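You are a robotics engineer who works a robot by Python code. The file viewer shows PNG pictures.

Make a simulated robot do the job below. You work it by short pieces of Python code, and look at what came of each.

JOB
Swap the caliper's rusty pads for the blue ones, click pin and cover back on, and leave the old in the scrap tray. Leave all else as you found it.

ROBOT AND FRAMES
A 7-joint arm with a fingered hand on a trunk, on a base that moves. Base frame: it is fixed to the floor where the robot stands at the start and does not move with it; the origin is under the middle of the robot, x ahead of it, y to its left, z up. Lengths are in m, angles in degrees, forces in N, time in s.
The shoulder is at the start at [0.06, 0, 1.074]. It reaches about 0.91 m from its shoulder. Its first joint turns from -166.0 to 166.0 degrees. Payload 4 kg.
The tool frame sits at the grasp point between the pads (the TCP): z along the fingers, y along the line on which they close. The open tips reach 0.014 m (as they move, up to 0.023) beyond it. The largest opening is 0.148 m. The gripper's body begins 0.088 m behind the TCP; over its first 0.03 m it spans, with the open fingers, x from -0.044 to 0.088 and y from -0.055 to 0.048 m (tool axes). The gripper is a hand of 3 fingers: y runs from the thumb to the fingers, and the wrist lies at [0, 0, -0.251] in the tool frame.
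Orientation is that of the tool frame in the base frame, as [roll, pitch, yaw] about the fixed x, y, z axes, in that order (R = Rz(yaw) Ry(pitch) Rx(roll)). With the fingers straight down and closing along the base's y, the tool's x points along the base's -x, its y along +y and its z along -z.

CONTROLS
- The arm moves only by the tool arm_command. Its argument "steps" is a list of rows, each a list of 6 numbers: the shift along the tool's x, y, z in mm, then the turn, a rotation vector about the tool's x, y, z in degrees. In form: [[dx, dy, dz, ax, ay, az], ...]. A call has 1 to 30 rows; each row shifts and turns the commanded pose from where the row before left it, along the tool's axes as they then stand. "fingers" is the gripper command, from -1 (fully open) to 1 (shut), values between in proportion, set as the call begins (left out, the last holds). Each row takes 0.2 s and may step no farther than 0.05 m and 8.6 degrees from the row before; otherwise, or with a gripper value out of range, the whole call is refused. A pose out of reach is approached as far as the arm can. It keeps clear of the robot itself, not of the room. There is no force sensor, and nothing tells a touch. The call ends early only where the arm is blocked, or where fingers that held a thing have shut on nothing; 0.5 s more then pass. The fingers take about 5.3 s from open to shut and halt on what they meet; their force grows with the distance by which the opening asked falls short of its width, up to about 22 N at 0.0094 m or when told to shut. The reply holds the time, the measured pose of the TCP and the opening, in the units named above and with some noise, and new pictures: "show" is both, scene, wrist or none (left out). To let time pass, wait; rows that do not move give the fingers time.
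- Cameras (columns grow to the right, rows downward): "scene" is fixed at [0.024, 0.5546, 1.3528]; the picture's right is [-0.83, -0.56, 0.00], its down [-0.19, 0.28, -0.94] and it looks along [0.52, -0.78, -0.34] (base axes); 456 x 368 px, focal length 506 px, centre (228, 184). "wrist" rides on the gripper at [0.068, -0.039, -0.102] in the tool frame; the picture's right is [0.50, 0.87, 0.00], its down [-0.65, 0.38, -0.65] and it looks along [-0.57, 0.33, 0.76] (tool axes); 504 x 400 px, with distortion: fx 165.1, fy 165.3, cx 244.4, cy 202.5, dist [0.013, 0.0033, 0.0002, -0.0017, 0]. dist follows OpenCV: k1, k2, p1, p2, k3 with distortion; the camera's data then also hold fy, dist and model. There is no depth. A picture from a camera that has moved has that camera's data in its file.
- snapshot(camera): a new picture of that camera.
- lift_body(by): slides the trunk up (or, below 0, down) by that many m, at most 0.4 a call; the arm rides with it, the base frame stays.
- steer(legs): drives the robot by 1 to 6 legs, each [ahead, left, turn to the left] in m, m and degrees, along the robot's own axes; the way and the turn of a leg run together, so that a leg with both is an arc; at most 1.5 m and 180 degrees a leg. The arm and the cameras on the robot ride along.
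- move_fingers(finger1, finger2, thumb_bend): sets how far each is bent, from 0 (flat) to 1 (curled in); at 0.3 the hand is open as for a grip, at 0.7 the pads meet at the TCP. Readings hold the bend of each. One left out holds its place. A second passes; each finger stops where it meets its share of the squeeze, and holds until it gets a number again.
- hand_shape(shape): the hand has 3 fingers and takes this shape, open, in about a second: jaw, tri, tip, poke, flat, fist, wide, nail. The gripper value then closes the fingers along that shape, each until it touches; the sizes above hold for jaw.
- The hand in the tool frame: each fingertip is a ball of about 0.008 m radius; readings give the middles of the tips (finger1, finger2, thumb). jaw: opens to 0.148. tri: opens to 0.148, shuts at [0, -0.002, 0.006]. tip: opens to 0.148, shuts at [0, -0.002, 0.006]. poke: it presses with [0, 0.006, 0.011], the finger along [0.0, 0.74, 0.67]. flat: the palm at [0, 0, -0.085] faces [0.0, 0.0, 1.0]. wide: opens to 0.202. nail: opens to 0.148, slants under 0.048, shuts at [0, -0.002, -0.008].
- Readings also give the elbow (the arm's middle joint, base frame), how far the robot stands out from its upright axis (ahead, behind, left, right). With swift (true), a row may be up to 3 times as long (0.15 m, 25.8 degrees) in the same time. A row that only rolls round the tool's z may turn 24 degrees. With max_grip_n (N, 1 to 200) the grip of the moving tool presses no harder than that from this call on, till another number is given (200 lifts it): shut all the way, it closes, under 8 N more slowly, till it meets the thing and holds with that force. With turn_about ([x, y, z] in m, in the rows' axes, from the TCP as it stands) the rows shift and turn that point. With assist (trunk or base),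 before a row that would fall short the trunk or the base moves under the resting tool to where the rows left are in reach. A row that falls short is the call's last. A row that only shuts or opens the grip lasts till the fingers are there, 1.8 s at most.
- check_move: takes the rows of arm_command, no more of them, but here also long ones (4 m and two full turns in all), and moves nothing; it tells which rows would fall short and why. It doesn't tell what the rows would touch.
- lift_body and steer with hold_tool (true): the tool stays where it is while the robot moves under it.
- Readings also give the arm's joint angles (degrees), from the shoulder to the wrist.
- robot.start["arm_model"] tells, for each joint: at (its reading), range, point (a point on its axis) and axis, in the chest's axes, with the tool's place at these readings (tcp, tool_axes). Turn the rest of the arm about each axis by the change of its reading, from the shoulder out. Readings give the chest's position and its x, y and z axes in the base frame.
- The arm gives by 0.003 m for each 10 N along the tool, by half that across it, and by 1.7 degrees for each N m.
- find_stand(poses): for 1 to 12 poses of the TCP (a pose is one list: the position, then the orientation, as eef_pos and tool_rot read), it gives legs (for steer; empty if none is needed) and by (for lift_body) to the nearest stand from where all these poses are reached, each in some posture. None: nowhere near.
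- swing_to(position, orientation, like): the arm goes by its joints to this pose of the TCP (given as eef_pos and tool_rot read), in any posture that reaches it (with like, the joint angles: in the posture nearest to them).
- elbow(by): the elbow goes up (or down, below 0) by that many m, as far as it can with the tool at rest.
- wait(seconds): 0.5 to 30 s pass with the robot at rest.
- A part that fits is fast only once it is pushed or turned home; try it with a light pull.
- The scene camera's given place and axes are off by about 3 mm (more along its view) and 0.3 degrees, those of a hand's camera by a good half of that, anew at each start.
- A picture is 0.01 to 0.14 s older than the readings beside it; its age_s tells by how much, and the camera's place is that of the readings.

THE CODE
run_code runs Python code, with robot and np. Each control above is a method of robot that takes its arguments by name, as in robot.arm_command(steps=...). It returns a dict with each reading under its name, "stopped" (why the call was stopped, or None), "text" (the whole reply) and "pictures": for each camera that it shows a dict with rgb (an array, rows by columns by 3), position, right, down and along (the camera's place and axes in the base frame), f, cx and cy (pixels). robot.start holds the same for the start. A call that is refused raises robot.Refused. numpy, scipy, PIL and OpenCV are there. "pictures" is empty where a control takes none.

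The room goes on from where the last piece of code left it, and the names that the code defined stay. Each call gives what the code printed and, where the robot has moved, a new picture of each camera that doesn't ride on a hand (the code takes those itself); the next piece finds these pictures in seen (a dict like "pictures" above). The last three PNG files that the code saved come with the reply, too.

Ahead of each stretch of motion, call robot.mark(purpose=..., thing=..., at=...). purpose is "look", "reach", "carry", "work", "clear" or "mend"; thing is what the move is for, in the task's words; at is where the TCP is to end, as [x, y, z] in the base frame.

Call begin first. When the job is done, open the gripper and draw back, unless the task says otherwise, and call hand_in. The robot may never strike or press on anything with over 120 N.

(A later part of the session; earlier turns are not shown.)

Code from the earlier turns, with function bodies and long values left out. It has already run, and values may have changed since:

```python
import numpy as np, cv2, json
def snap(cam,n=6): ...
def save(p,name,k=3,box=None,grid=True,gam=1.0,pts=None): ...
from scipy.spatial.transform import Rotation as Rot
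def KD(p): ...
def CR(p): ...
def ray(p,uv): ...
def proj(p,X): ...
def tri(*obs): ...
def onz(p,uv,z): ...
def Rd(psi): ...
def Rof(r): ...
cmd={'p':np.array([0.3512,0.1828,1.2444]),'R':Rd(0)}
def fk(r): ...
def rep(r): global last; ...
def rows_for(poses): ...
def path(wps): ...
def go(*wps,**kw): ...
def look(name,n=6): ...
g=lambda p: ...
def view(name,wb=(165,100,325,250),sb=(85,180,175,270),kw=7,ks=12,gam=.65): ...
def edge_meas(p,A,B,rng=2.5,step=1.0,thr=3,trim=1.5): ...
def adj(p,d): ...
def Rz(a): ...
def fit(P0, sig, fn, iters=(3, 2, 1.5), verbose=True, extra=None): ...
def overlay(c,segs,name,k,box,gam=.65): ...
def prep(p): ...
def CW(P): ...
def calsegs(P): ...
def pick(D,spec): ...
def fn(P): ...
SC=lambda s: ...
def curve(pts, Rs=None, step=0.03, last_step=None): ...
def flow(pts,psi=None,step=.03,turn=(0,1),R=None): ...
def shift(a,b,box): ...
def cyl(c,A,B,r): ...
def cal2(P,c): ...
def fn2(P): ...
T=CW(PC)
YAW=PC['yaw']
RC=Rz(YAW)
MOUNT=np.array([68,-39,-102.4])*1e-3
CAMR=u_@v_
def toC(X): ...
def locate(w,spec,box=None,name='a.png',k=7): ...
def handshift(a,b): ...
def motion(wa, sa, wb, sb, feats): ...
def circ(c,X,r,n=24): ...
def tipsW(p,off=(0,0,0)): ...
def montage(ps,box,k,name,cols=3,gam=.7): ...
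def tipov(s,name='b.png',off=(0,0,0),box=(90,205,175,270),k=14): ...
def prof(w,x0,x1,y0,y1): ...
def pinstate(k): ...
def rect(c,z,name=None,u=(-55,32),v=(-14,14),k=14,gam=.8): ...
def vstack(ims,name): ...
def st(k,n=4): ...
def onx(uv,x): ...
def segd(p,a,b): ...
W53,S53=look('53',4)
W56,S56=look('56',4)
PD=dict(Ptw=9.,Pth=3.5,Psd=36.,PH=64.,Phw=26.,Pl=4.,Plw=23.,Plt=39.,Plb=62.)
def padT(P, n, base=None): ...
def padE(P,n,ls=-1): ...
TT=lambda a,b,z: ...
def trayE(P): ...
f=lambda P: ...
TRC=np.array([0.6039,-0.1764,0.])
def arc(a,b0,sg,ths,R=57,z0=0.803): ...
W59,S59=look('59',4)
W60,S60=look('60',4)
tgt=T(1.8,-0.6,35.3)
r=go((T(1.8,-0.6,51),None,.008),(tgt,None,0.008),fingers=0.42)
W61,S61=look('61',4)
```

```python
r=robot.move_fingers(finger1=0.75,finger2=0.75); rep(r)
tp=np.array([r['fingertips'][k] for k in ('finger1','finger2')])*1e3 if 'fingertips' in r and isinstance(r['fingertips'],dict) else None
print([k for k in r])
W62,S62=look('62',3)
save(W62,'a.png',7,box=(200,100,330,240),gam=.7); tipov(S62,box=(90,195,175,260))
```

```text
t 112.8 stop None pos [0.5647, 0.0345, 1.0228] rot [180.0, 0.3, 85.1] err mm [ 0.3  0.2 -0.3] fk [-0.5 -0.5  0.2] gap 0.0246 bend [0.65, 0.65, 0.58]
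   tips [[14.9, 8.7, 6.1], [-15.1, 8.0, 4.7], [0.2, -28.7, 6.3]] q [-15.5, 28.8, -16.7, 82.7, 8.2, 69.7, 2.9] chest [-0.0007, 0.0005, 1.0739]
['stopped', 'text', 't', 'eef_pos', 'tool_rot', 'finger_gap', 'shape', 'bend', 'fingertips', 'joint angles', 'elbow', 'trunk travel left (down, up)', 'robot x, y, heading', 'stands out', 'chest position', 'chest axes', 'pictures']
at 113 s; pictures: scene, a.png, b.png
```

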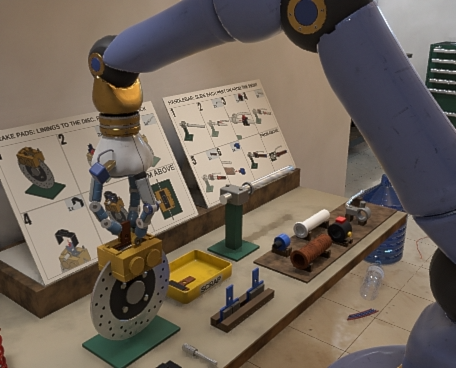

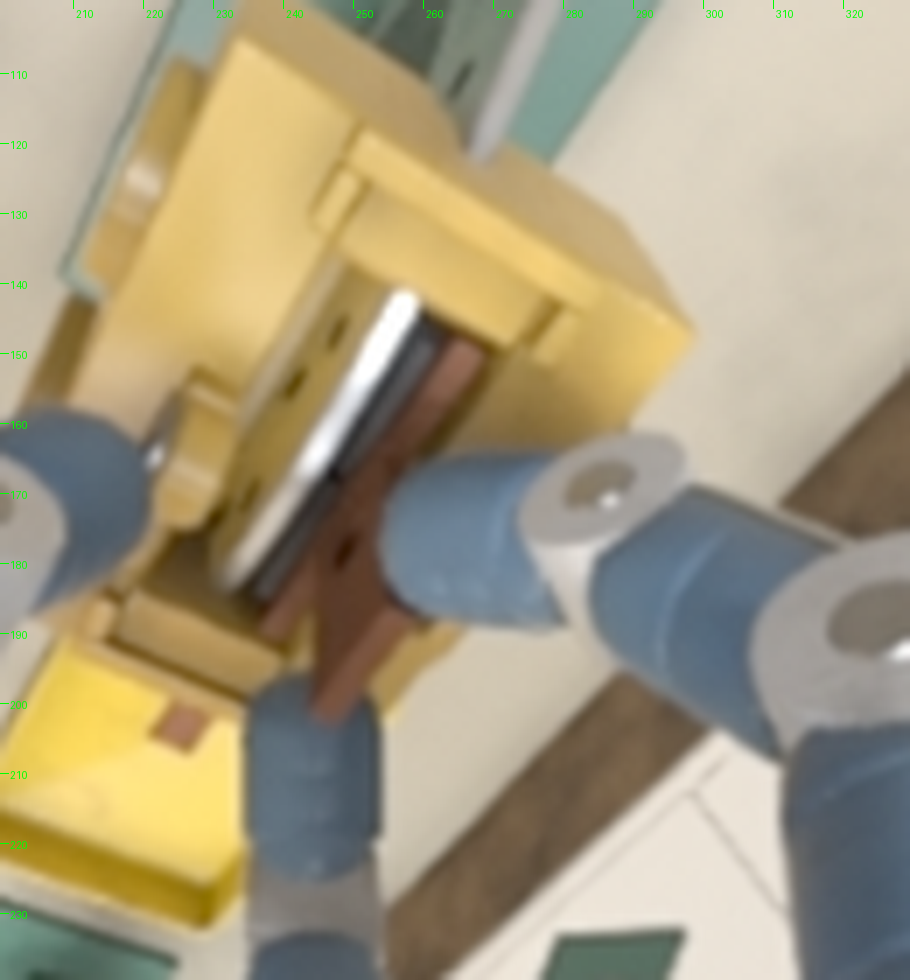

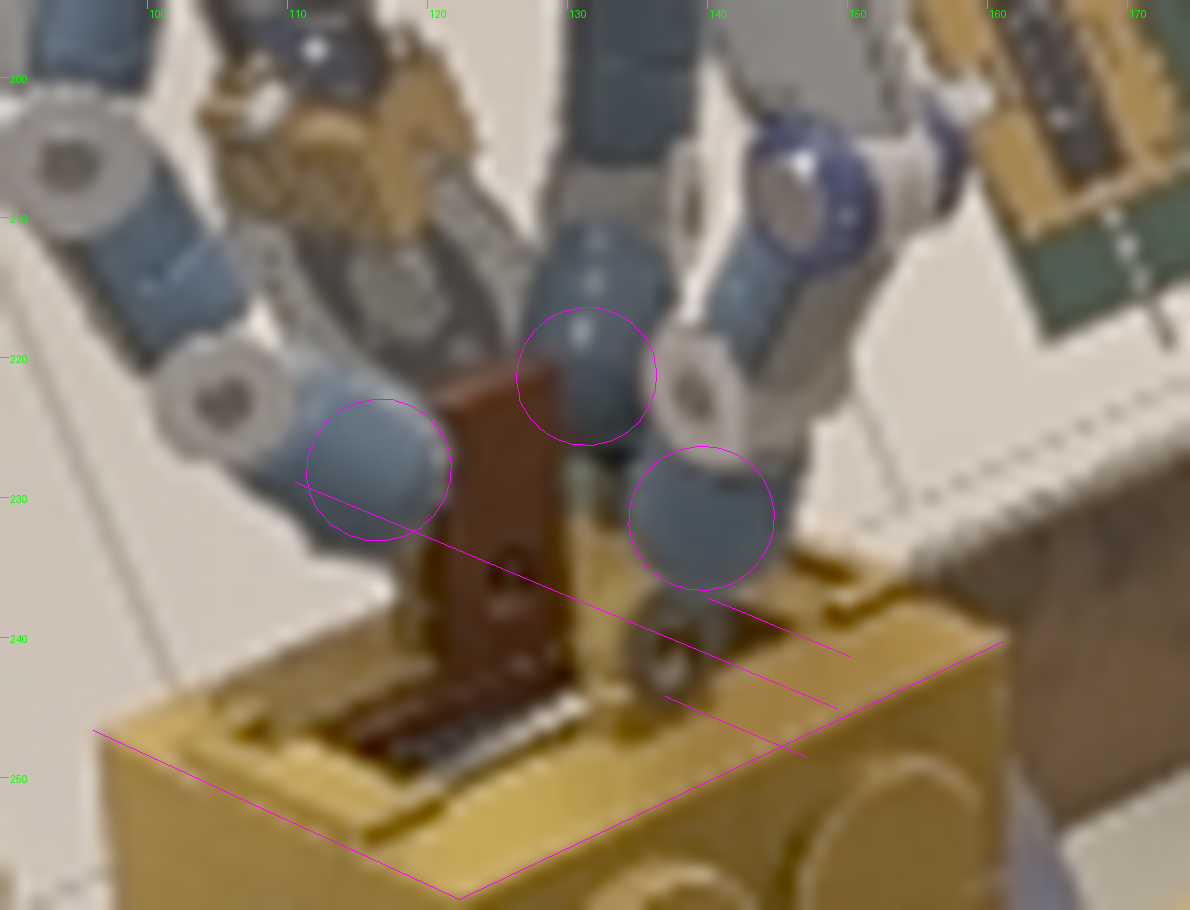

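```python
tgt=T(3.2,0.5,84)
robot.mark(purpose='work',thing='far rusty pad (pull out of the caliper)',at=list(map(float,tgt)))
r=go((T(3.2,0.5,40),None,0.005),(T(3.2,0.5,68),None,0.007),(tgt,None,0.012))
W63,S63=look('63',4)
c63=locate(W63,'bN:0:.6 bF:0:.25 bL bNL bFL gN gL:0:.3 wN:0:.25 wL:0:.7',box=(200,100,330,240),k=7)
save(S63,'b.png',12,box=(90,170,175,260),gam=.7)
```

```text
t 114.8 stop None pos [0.5646, 0.0349, 1.0719] rot [180.0, 0.3, 85.1] err mm [-1.3 -0.4  0.1] fk [-2.3 -0.3  0.6] gap 0.0245 bend [0.65, 0.65, 0.58]
   tips [[14.6, 7.4, 6.4], [-15.3, 7.4, 5.0], [0.2, -28.7, 6.3]] q [-15.4, 27.1, -16.8, 76.5, 7.4, 77.5, 3.7] chest [-0.0007, 0.0005, 1.0739]
   extra {"joints allow a turn about the tool's z of": [200.0, -190.0]}
c0=0.34(0.28) c1=-0.24(0.28) c2=-0.29(0.47) c3=-0.13(0.06) c4=0.09(0.07) c5=-0.02(0.10)
rms px [0.14]
tcp in caliper [ 1.38 -0.15 84.59] cmd [ 3.2  0.5 84. ] rot err [-0.29  0.06  0.16]
at 115 s; pictures: scene, a.png, b.png
```

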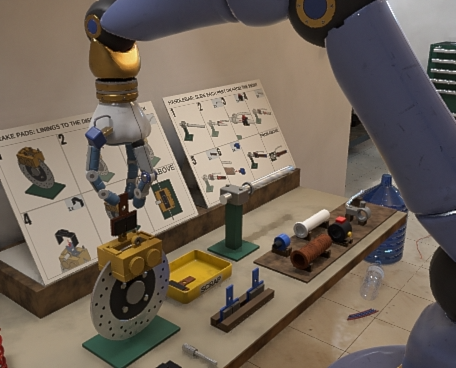

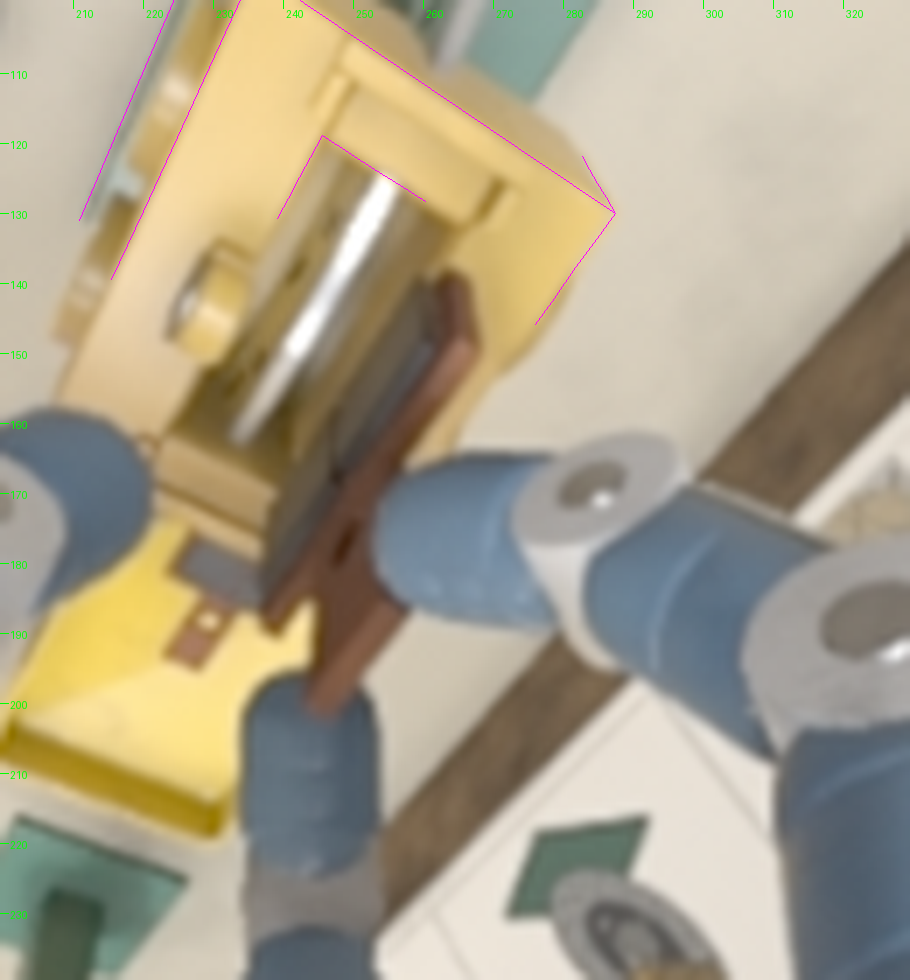

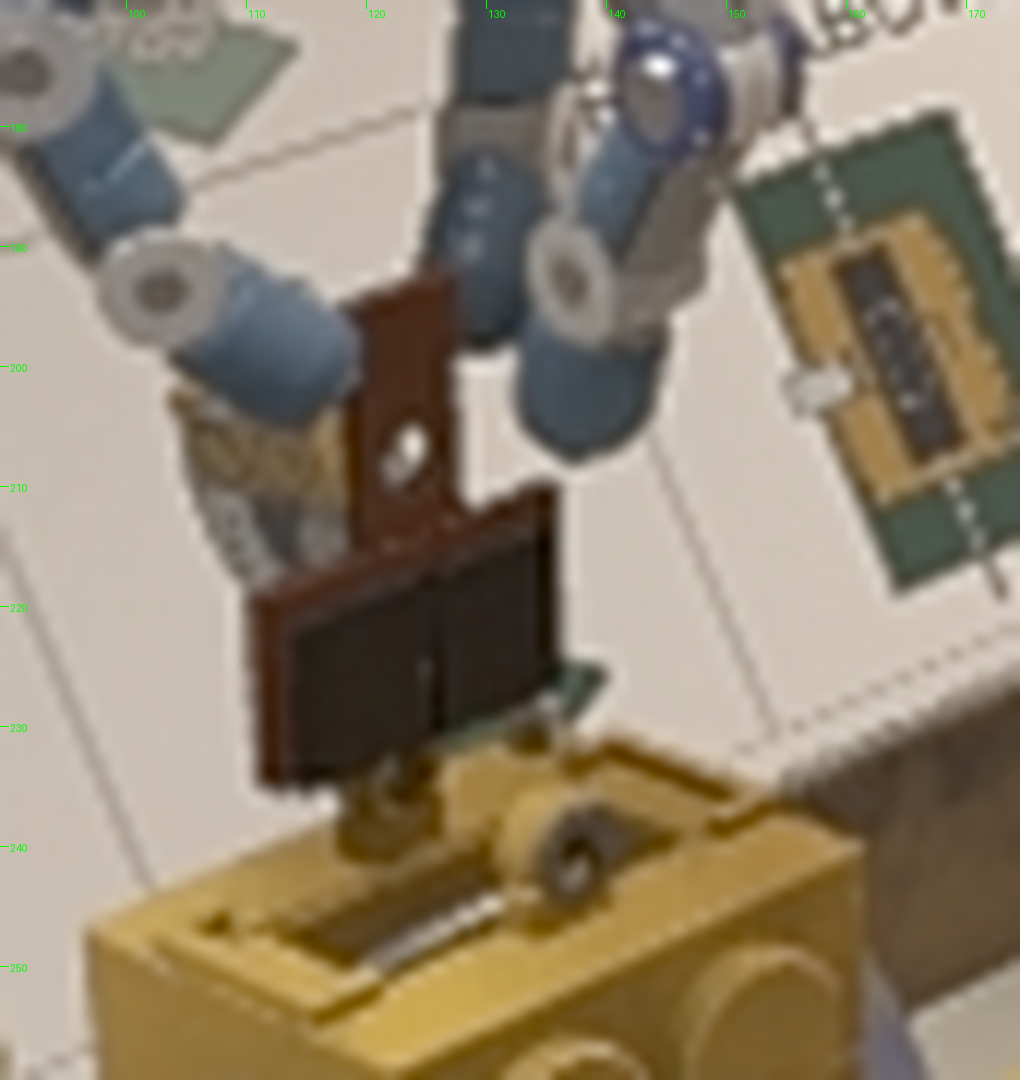

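```python
save(W63,'a.png',9,box=(160,205,250,310),gam=.8); save(S63,'b.png',9,box=(200,160,300,265),gam=.8)
s63=prep(SC(S63))
PD.update(Ptw=8.5,Psd=36.5,PH=64.5,Phw=24.8)
P0=dict(PD,ou=8,ov=0,oz=85.5,oa=0,ob=0,oc=0)
f=lambda P:[(s63,pick(padE(P,'o'),'topF:.2:.7 tRN:.4:.9 sRF:.3:1 eRN:0:.2 eLF:0:.9 sLF:.5:1')),(c63,pick(padE(P,'o'),'tRN:.5:.9 topF:.5:1 eLF sLF:.2:1 sxR'))]
P63=fit(P0,dict(ou=3,ov=3,oz=3,oa=5,ob=5,oc=5),f)
```

```text
ou=6.54(0.17) ov=1.55(0.55) oz=84.87(0.28) oa=-0.53(0.67) ob=-2.83(0.43) oc=-1.33(0.73)
rms px [0.15, 0.25]
at 115 s; pictures: a.png, b.png
```

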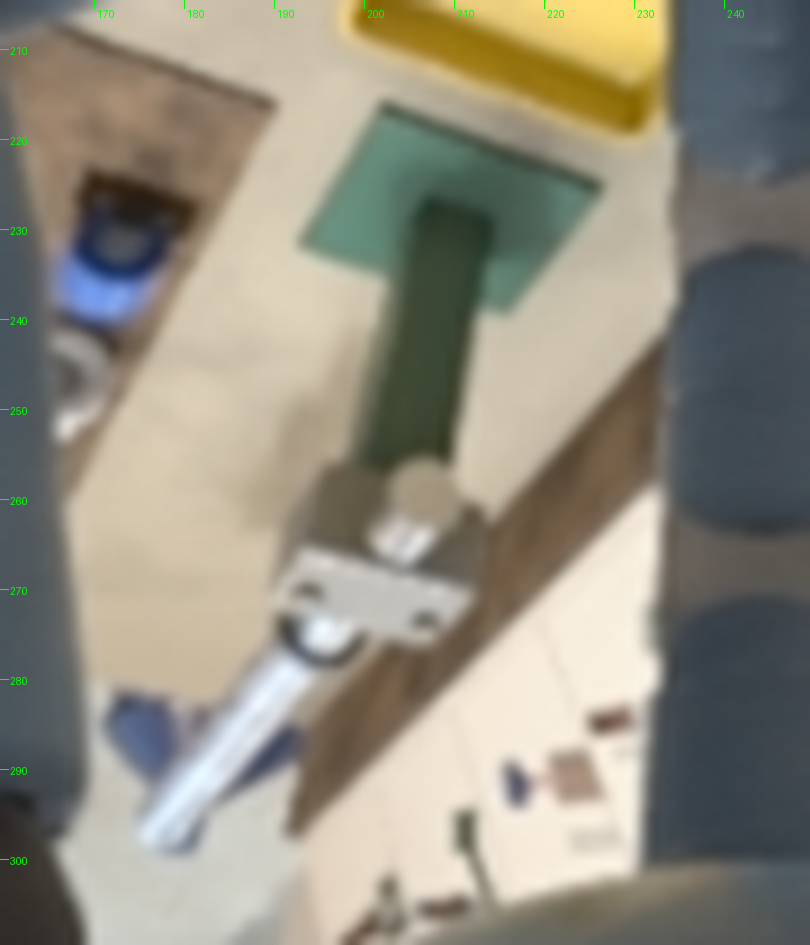

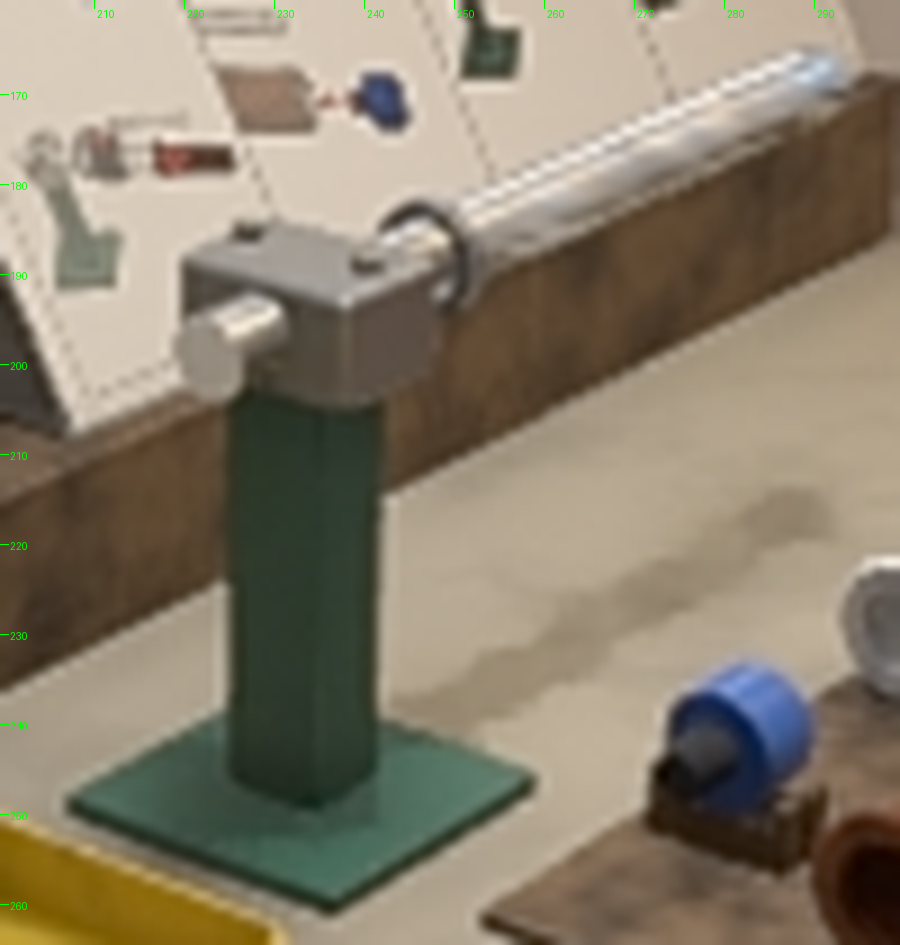

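```python
toT=lambda X:(RC.T@(np.array(X)-TRC)*1e3)
for nm,a,b in [('bar end',(222.8,199),(206.8,259.7)),('block corner',(238,193.3),(193.3,265)),('col base',(235,249),(206.5,226.3))]:
    X,e=tri((s63,a),(c63,b));print(nm,X.round(4),toT(X).round(1),e)
print('pad1 hole',toT([0.607,-0.1578,0.8072]))
```

```text
bar end [ 0.611  -0.3025  0.9434] [  18.3 -125.   943.4] [array([-0.1,  0.2]), array([-0.1,  0.2])]
block corner [ 0.5822 -0.3191  0.9573] [  -8.9 -144.1  957.3] [array([-0.2,  0.4]), array([-0.2,  0.4])]
col base [ 0.5939 -0.3274  0.8147] [   3.5 -151.3  814.7] [array([-0.2,  0.2]), array([-0.1,  0.1])]
pad1 hole [  1.4312  18.8022 807.2   ]
at 115 s; pictures: none, as the robot has not moved
```

```python
RL=Rot.from_rotvec(RC[:,0]*np.radians(-15)).as_matrix()@Rd(YAW)
def arc2(a,b0,ths,R=57,z0=0.8035):
    return [(TT(a,b0+R*np.sin(np.radians(t)),z0+R*np.cos(np.radians(t))*1e-3)-RL@np.array([0,.0055,.006]),None,.05) for t in ths]
A2=arc2(0,-66,[12,20,30,40,50,60,68,75])
print([toT(a[0]).round(1) for a in A2])
tgt=TT(0,-48,0.885)
robot.mark(purpose='carry',thing='second rusty pad to the scrap tray',at=list(map(float,A2[-1][0])))
r=go(*flow([T(3,-35,98),np.array([0.575,-0.095,1.06]),TT(-2,0,0.985),TT(0,-32,0.92),tgt],R=RL,step=.025,turn=(.2,.8)))
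W64,S64=look('64',4)
save(W64,'a.png',2); save(S64,'b.png',8,box=(140,180,270,315),gam=.8)
```

```text
[array([  0. , -57.9, 866.5]), array([ -0. , -50.3, 864.3]), array([ -0. , -41.3, 860.1]), array([ -0. , -33.1, 854.4]), array([ -0. , -26.1, 847.4]), array([ -0. , -20.4, 839.2]), array([ -0. , -16.9, 832.1]), array([  0. , -14.7, 825.5])]
t 118.7 stop None pos [0.5986, -0.2266, 0.8844] rot [-165.0, -0.1, 174.9] err mm [-1.  -2.4 -0.6] fk [-1.4 -2.7 -0.9] gap 0.0245 bend [0.65, 0.65, 0.58]
   tips [[14.6, 7.4, 6.4], [-15.3, 7.4, 5.0], [0.2, -28.7, 6.3]] q [12.8, 48.9, -6.5, 73.7, -11.9, 55.3, -95.3] chest [-0.0007, 0.0005, 1.0743]
   extra {"joints allow a turn about the tool's z of": [310.0, -90.0]}
at 119 s; pictures: scene, a.png, b.png
```

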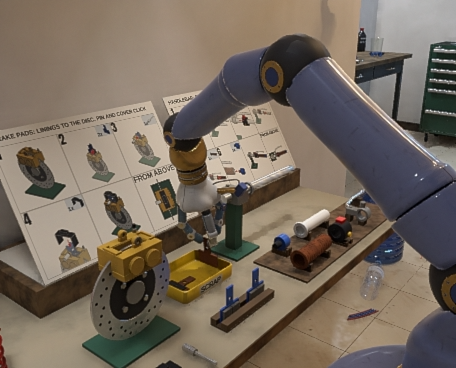

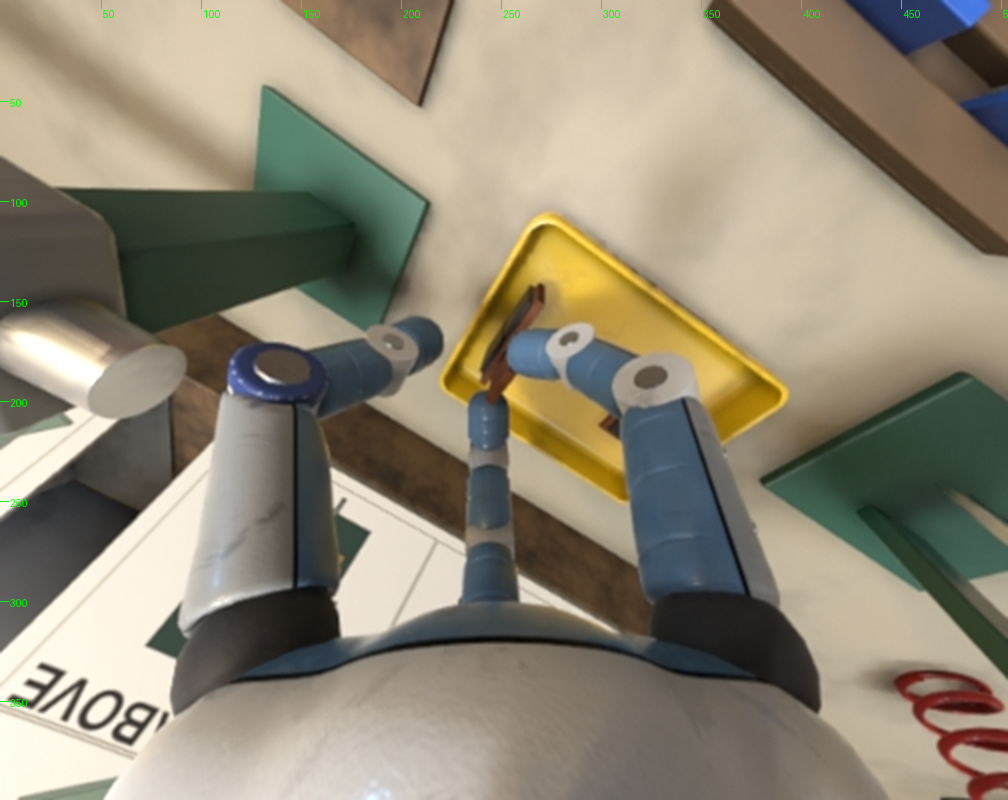

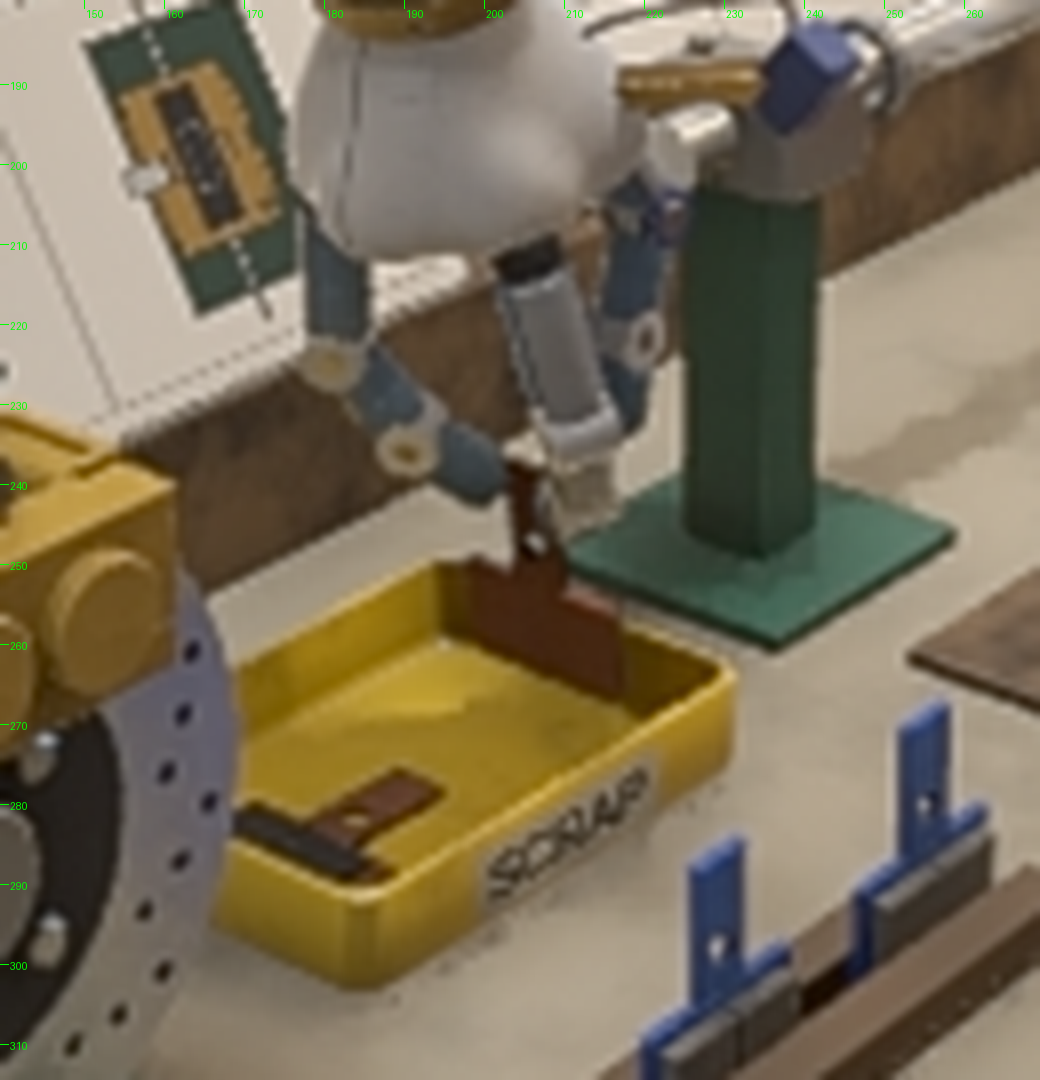

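```python
A2=arc2(0,-62,[12,20,30,40,50])+arc2(0,-64,[60])+arc2(0,-66,[68])+arc2(0,-68,[75])
r=go((TT(0,-52,0.874),None,.05),*A2)
robot.mark(purpose='clear',thing='second rusty pad in the scrap tray',at=list(map(float,cmd['p'])))
r=robot.move_fingers(finger1=0.62,finger2=0.62); rep(r)
W65,S65=look('65',4)
save(W65,'a.png',5,box=(130,80,330,260)); save(S65,'b.png',10,box=(150,220,250,315),gam=.8)
save(S65,'c.png',12,box=(205,260,285,335),gam=.7)
```

```text
t 121.0 stop None pos [0.6038, -0.1935, 0.8246] rot [-165.0, -0.1, 174.9] err mm [ 1.4 -0.5 -0.9] fk [-0.4 -0.9 -0.3] gap 0.0221 bend [0.69, 0.69, 0.58]
   tips [[10.8, 5.9, 3.4], [-10.1, 7.0, 2.4], [0.2, -28.7, 6.3]] q [9.2, 53.6, -6.7, 76.3, -12.7, 49.0, -89.8] chest [-0.0007, 0.0004, 1.0743]
   extra {"joints allow a turn about the tool's z of": [300.0, -100.0]}
t 121.9 stop None pos [0.6039, -0.1935, 0.8242] rot [-165.0, -0.1, 174.9] err mm [ 1.5 -0.5 -1.3] fk [-0.6  0.1 -1.4] gap 0.03 bend [0.62, 0.62, 0.58]
   tips [[18.4, 10.8, 6.4], [-20.1, 12.0, 6.0], [0.2, -28.7, 6.3]] q [9.2, 53.7, -6.6, 76.3, -12.7, 49.0, -89.8] chest [-0.0007, 0.0004, 1.0743]
at 122 s; pictures: scene, a.png, b.png, c.png
```

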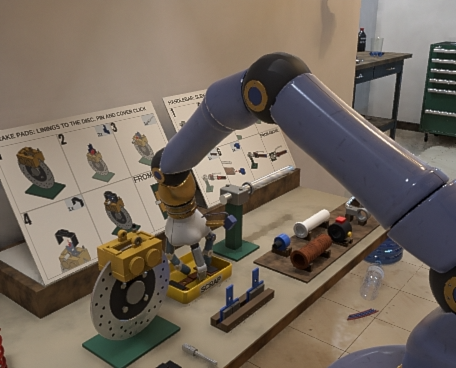

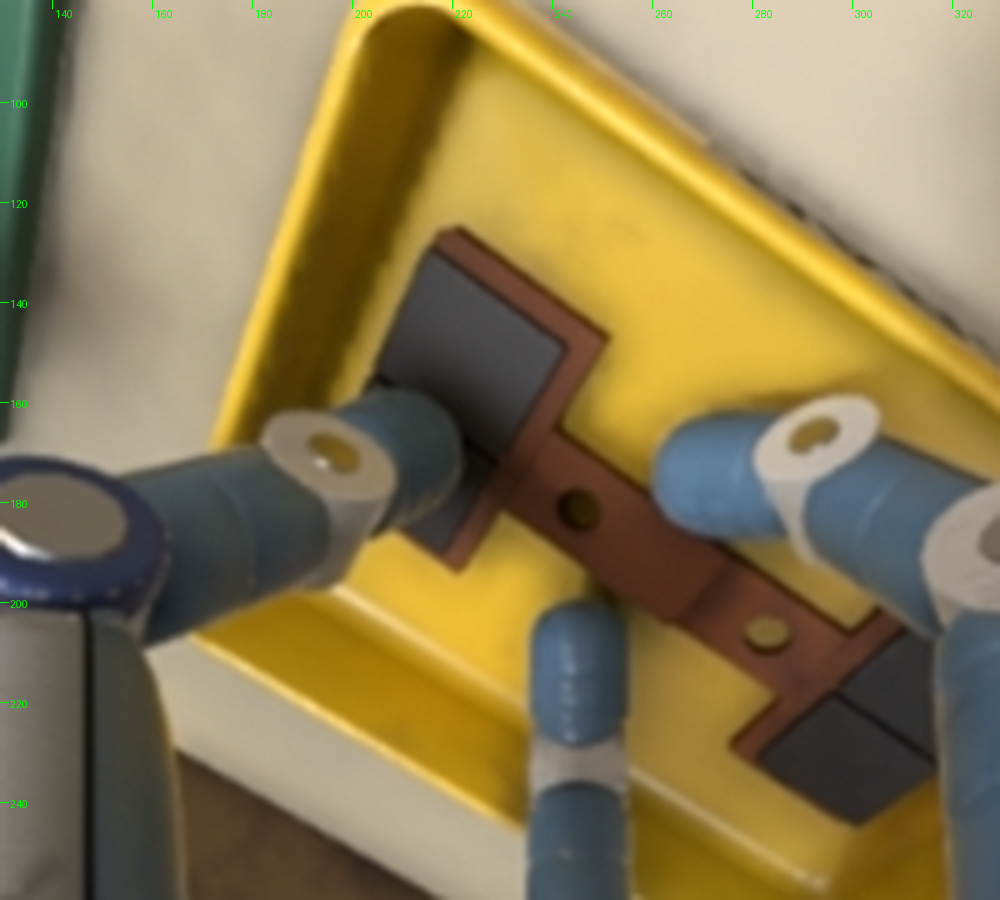

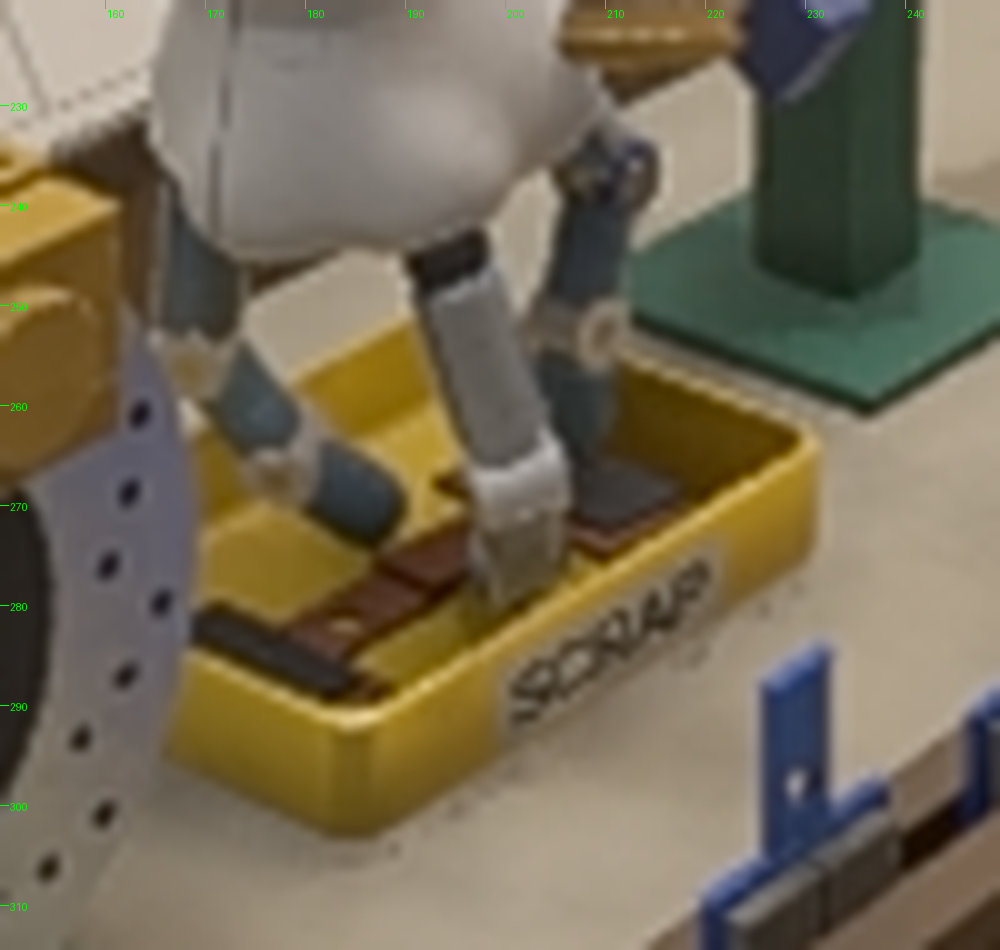

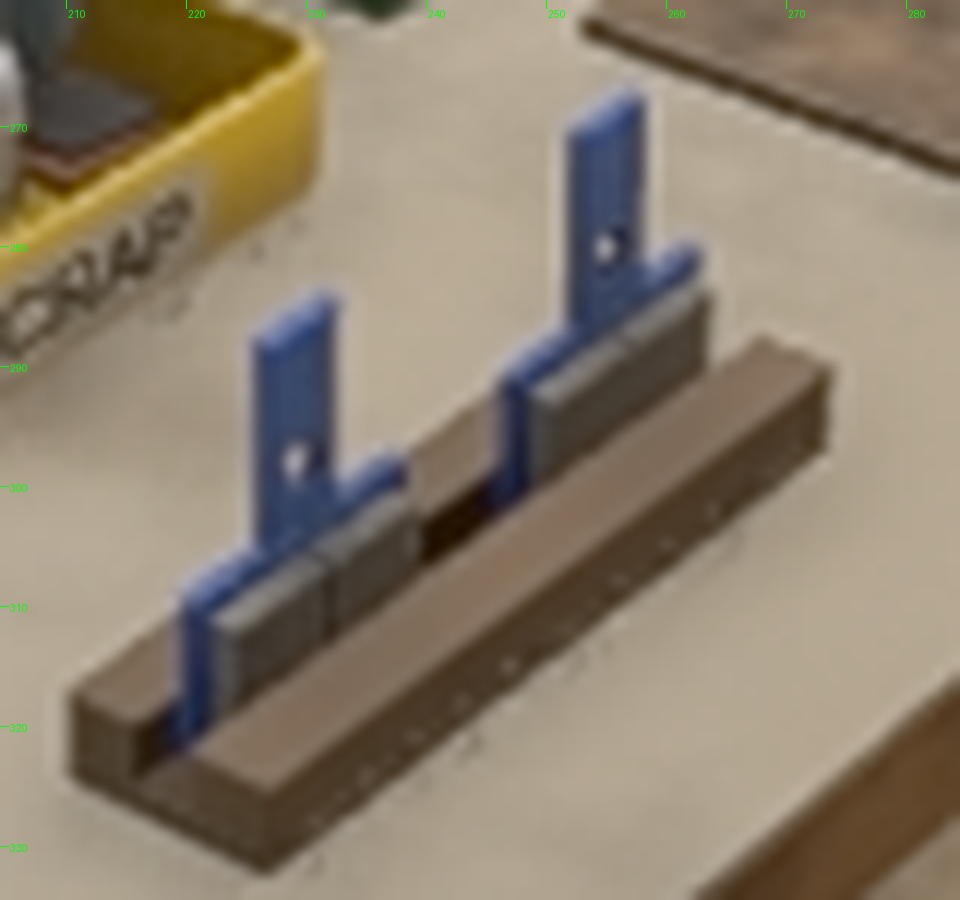

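```python
s65=prep(SC(S65))
save(W53,'a.png',12,box=(155,130,215,195),gam=.7,pts=[(0.463,-0.107,0.873),(0.456,-0.186,0.874)] if False else None)
save(W56,'b.png',12,box=(155,130,215,195),gam=.7)
for z in (0.868,0.870,0.872):
    print(z,[onz(s65,uv,z).round(4) for uv in ((229.3,285.8),(255,268.6))])
for nm,uv in dict(a=(226.5,332.3),b=(273.3,296.8),c=(210.3,324)).items(): print(nm,onz(s65,uv,0.801).round(4),toC(onz(s65,uv,0.801)).round(1))
for uv in ((352,12),(487,124.5)): print(toC(onz(W64,uv,0.801)).round(1))
```

```text
0.868 [array([ 0.4672, -0.113 ,  0.868 ]), array([ 0.4608, -0.1934,  0.868 ])]
0.87 [array([ 0.4653, -0.1102,  0.87  ]), array([ 0.459 , -0.1903,  0.87  ])]
0.872 [array([ 0.4635, -0.1075,  0.872 ]), array([ 0.4572, -0.1872,  0.872 ])]
a [ 0.4456 -0.0722  0.801 ] [-107.  -117.3 -186.8]
b [ 0.4325 -0.2199  0.801 ] [-106.9 -265.6 -186.8]
c [ 0.4839 -0.0761  0.801 ] [ -68.6 -117.7 -186.8]
[ -67.5 -263.5 -186.8]
[ -68.7 -121.5 -186.8]
at 122 s; pictures: a.png, b.png
```

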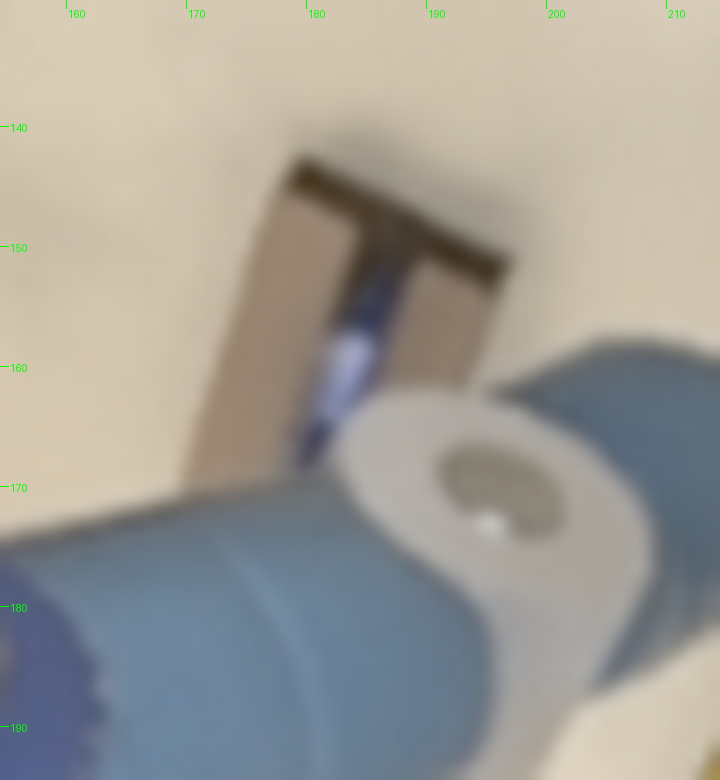

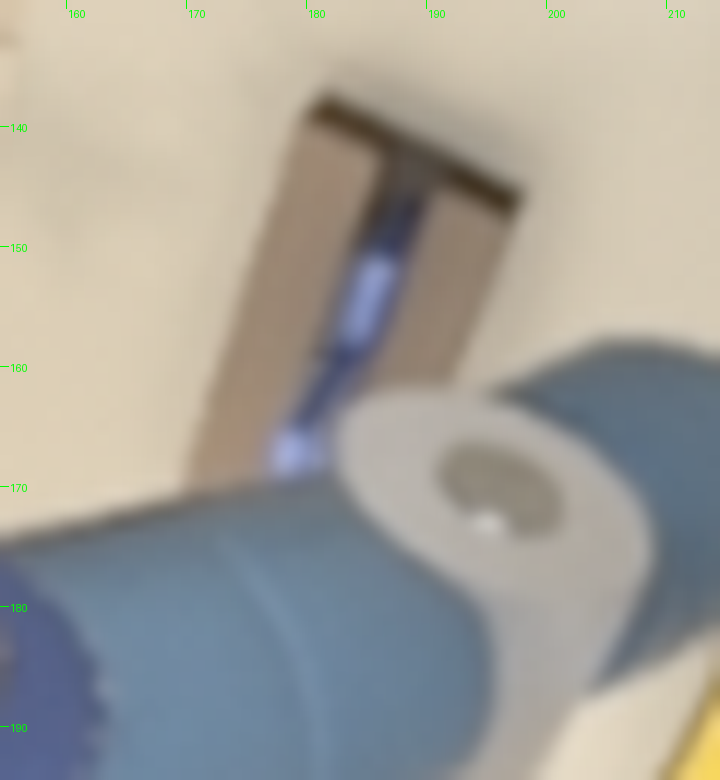

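```python
tgt=T(-94.5,-232,-93)
robot.mark(purpose='reach',thing='first blue pad',at=list(map(float,T(-94.5,-232,-117.5))))
r=go(*flow([TT(0,-6,0.86),TT(-35,-5,0.915),T(-70,-228,-68),tgt],R=Rd(-90+YAW),step=.03,turn=(.17,.92)))
W66,S66=look('66',5)
s66=prep(SC(S66));prep(W66)
PD.update(Pl=5)
P0=dict(PD,ou=-85,ov=-232.3,oz=-116.9,oa=0,ob=0,oc=0,qu=-85,qv=-152,qz=-116.9,qa=0,qb=0,qc=0)
overlay(W66,list(padE(P0,'o').values())+list(padE(P0,'q').values()),'a.png',5,(190,20,390,230))
overlay(s66,list(padE(P0,'o').values())+list(padE(P0,'q').values()),'b.png',11,(205,235,295,335))
print(toC(W66['position']-CR(W66).T@CAMR@MOUNT))
```

```text
t 125.0 stop None pos [0.4484, -0.1876, 0.8946] rot [-180.0, -0.3, 84.9] err mm [ 0.5 -0.  -0.2] fk [ 2.  -1.   0.4] gap 0.0301 bend [0.62, 0.62, 0.58]
   tips [[18.4, 10.8, 6.4], [-20.1, 12.0, 6.0], [0.2, -28.7, 6.3]] q [8.8, 28.6, -21.2, 110.2, 14.7, 43.9, -33.3] chest [0.0016, -0.0001, 1.0756]
   extra {"joints allow a turn about the tool's z of": [240.0, -200.0]}
[ -94.0428 -233.1595  -94.1465]
at 125 s; pictures: scene, a.png, b.png
```

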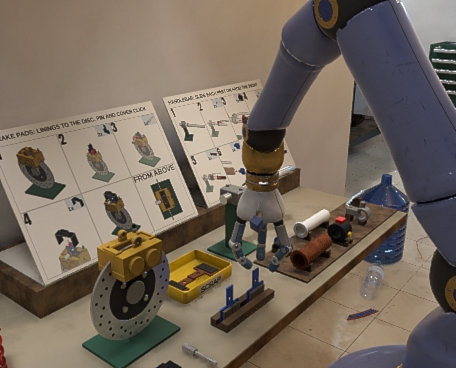

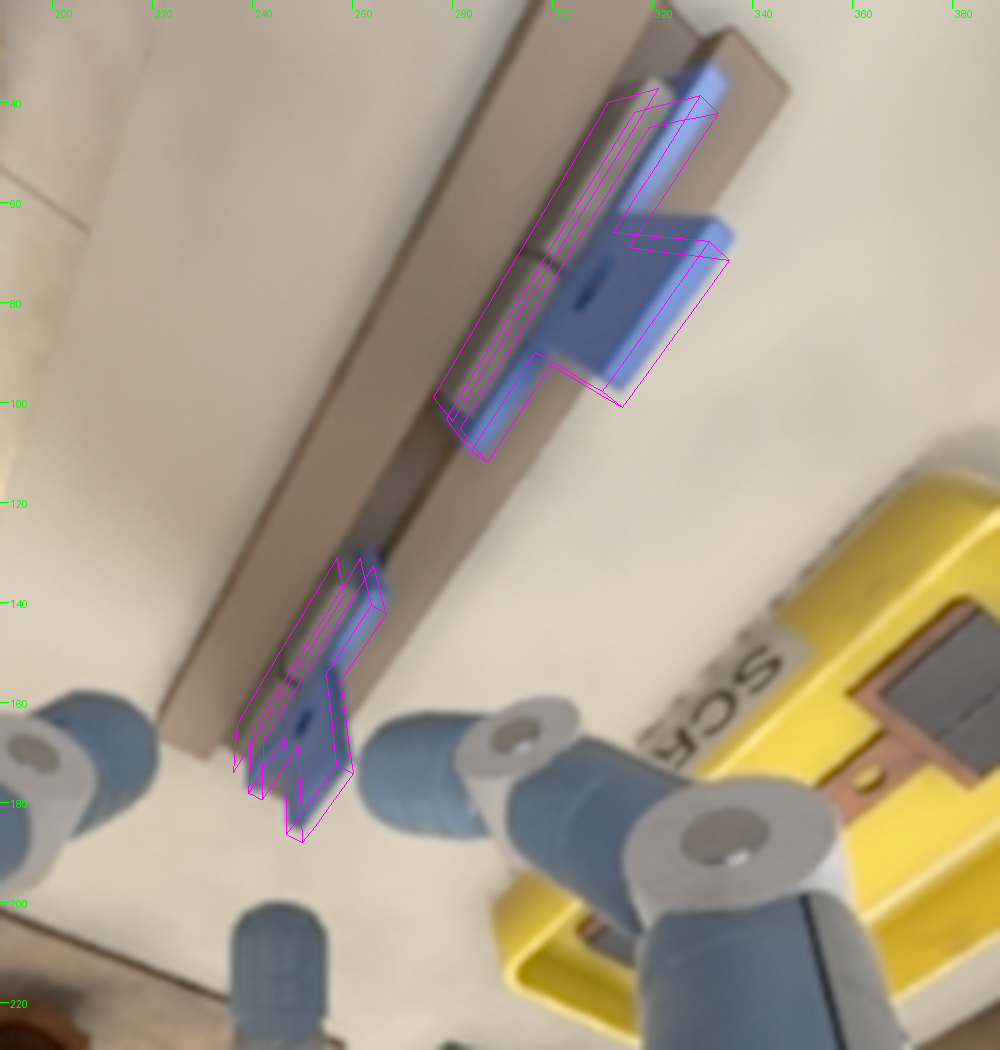

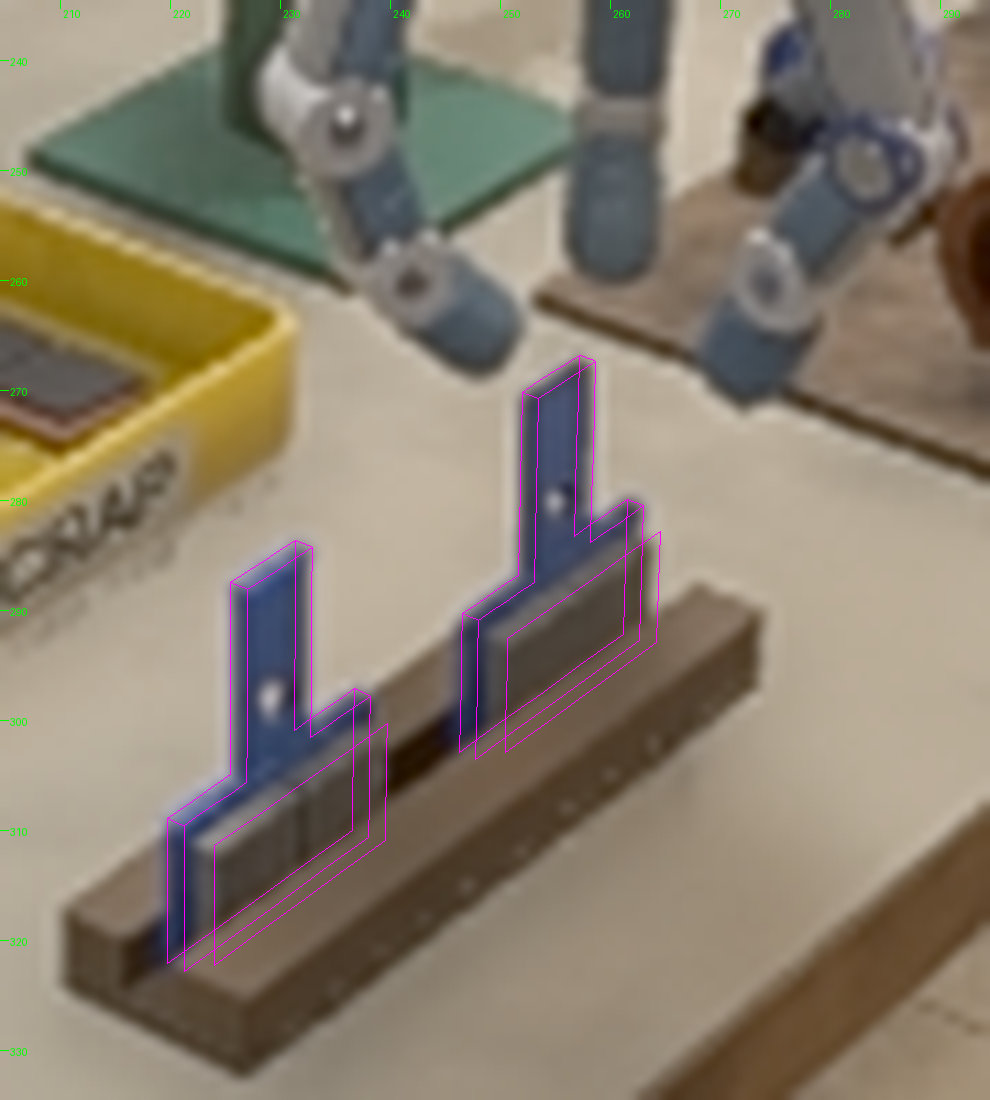

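```python
def tcp_of(c):
    R=CR(c).T@CAMR; return c['position']-R@MOUNT,R
def intool(c,X):
    p,R=tcp_of(c);return ((np.array(X)-p)@R*1e3).round(2)
cz={f'c{i}':0 for i in range(6)};cs={f'c{i}':[1,.12][i//3] for i in range(6)}
CA=lambda w,P:adj(w,[P[f'c{i}'] for i in range(6)])
P0=dict(PD,ou=-86,ov=-231,oz=-116.4,oa=0,ob=0,oc=0,qu=-86,qv=-150.3,qz=-116.4,qa=0,qb=0,qc=0,**cz)
def f(P):
    c=CA(W66,P);o=padE(P,'o');q=padE(P,'q')
    sp='topF tRN:.1:.9 sRF:.4:1 tLF:.1:.9'
    return [(s66,pick(o,sp)+pick(q,sp)),(c,pick(o,'topF tRN:.05:.6 tLF:.05:.9 sLF:.1:.9 eRN:0:.5')+pick(q,'topF topN tRN:.05:.9 tLN:.1:.9 sLF:.2:.9 sRF:.2:.9 txL txR sxL sxR sLN:.1:.9'))]
sig=dict(cs,Psd=1,Phw=1,Ptw=.5,Pth=.4,**{n+k:v for n in 'oq' for k,v in dict(u=3,v=3,z=2,a=.1,b=2,c=1.5).items()})
P66=fit(P0,sig,f,iters=(3,2.5,1.5,1.2),extra=lambda Q:[(Q['oz']-Q['qz'])/.1])
for (c,sg),nm,bx,k in zip(f(P66),('b.png','a.png'),((205,255,275,335),(210,20,360,200)),(11,6)): overlay(c,sg,nm,k,bx)
c66=CA(W66,P66);print('tcp',toC(tcp_of(c66)[0]).round(2),'cmd',toC(cmd['p']).round(2),'tab top in tool',intool(c66,padT(P66,'o')(0,0,0)),intool(c66,padT(P66,'q')(0,0,0)))
```

```text
c0=0.21(0.49) c1=0.34(0.72) c2=-1.00(0.67) c3=-0.00(0.10) c4=-0.00(0.11) c5=0.10(0.11) Psd=35.84(0.49) Phw=25.58(0.16) Ptw=8.75(0.07) Pth=3.52(0.08) ou=-86.73(0.58) ov=-229.35(0.88) oz=-116.33(0.59) oa=-0.01(0.10) ob=-0.18(0.33) oc=0.29(0.35) qu=-86.60(0.56) qv=-150.25(0.65) qz=-116.35(0.59) qa=-0.01(0.09) qb=0.17(0.33) qc=0.29(0.24)
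rms px [0.22, 0.11]
tcp [ -93.74 -232.74  -95.14] cmd [ -94.5 -232.   -93. ] tab top in tool [ 3.31  7.07 21.18] [82.41  7.41 21.42]
at 125 s; pictures: b.png, a.png
```

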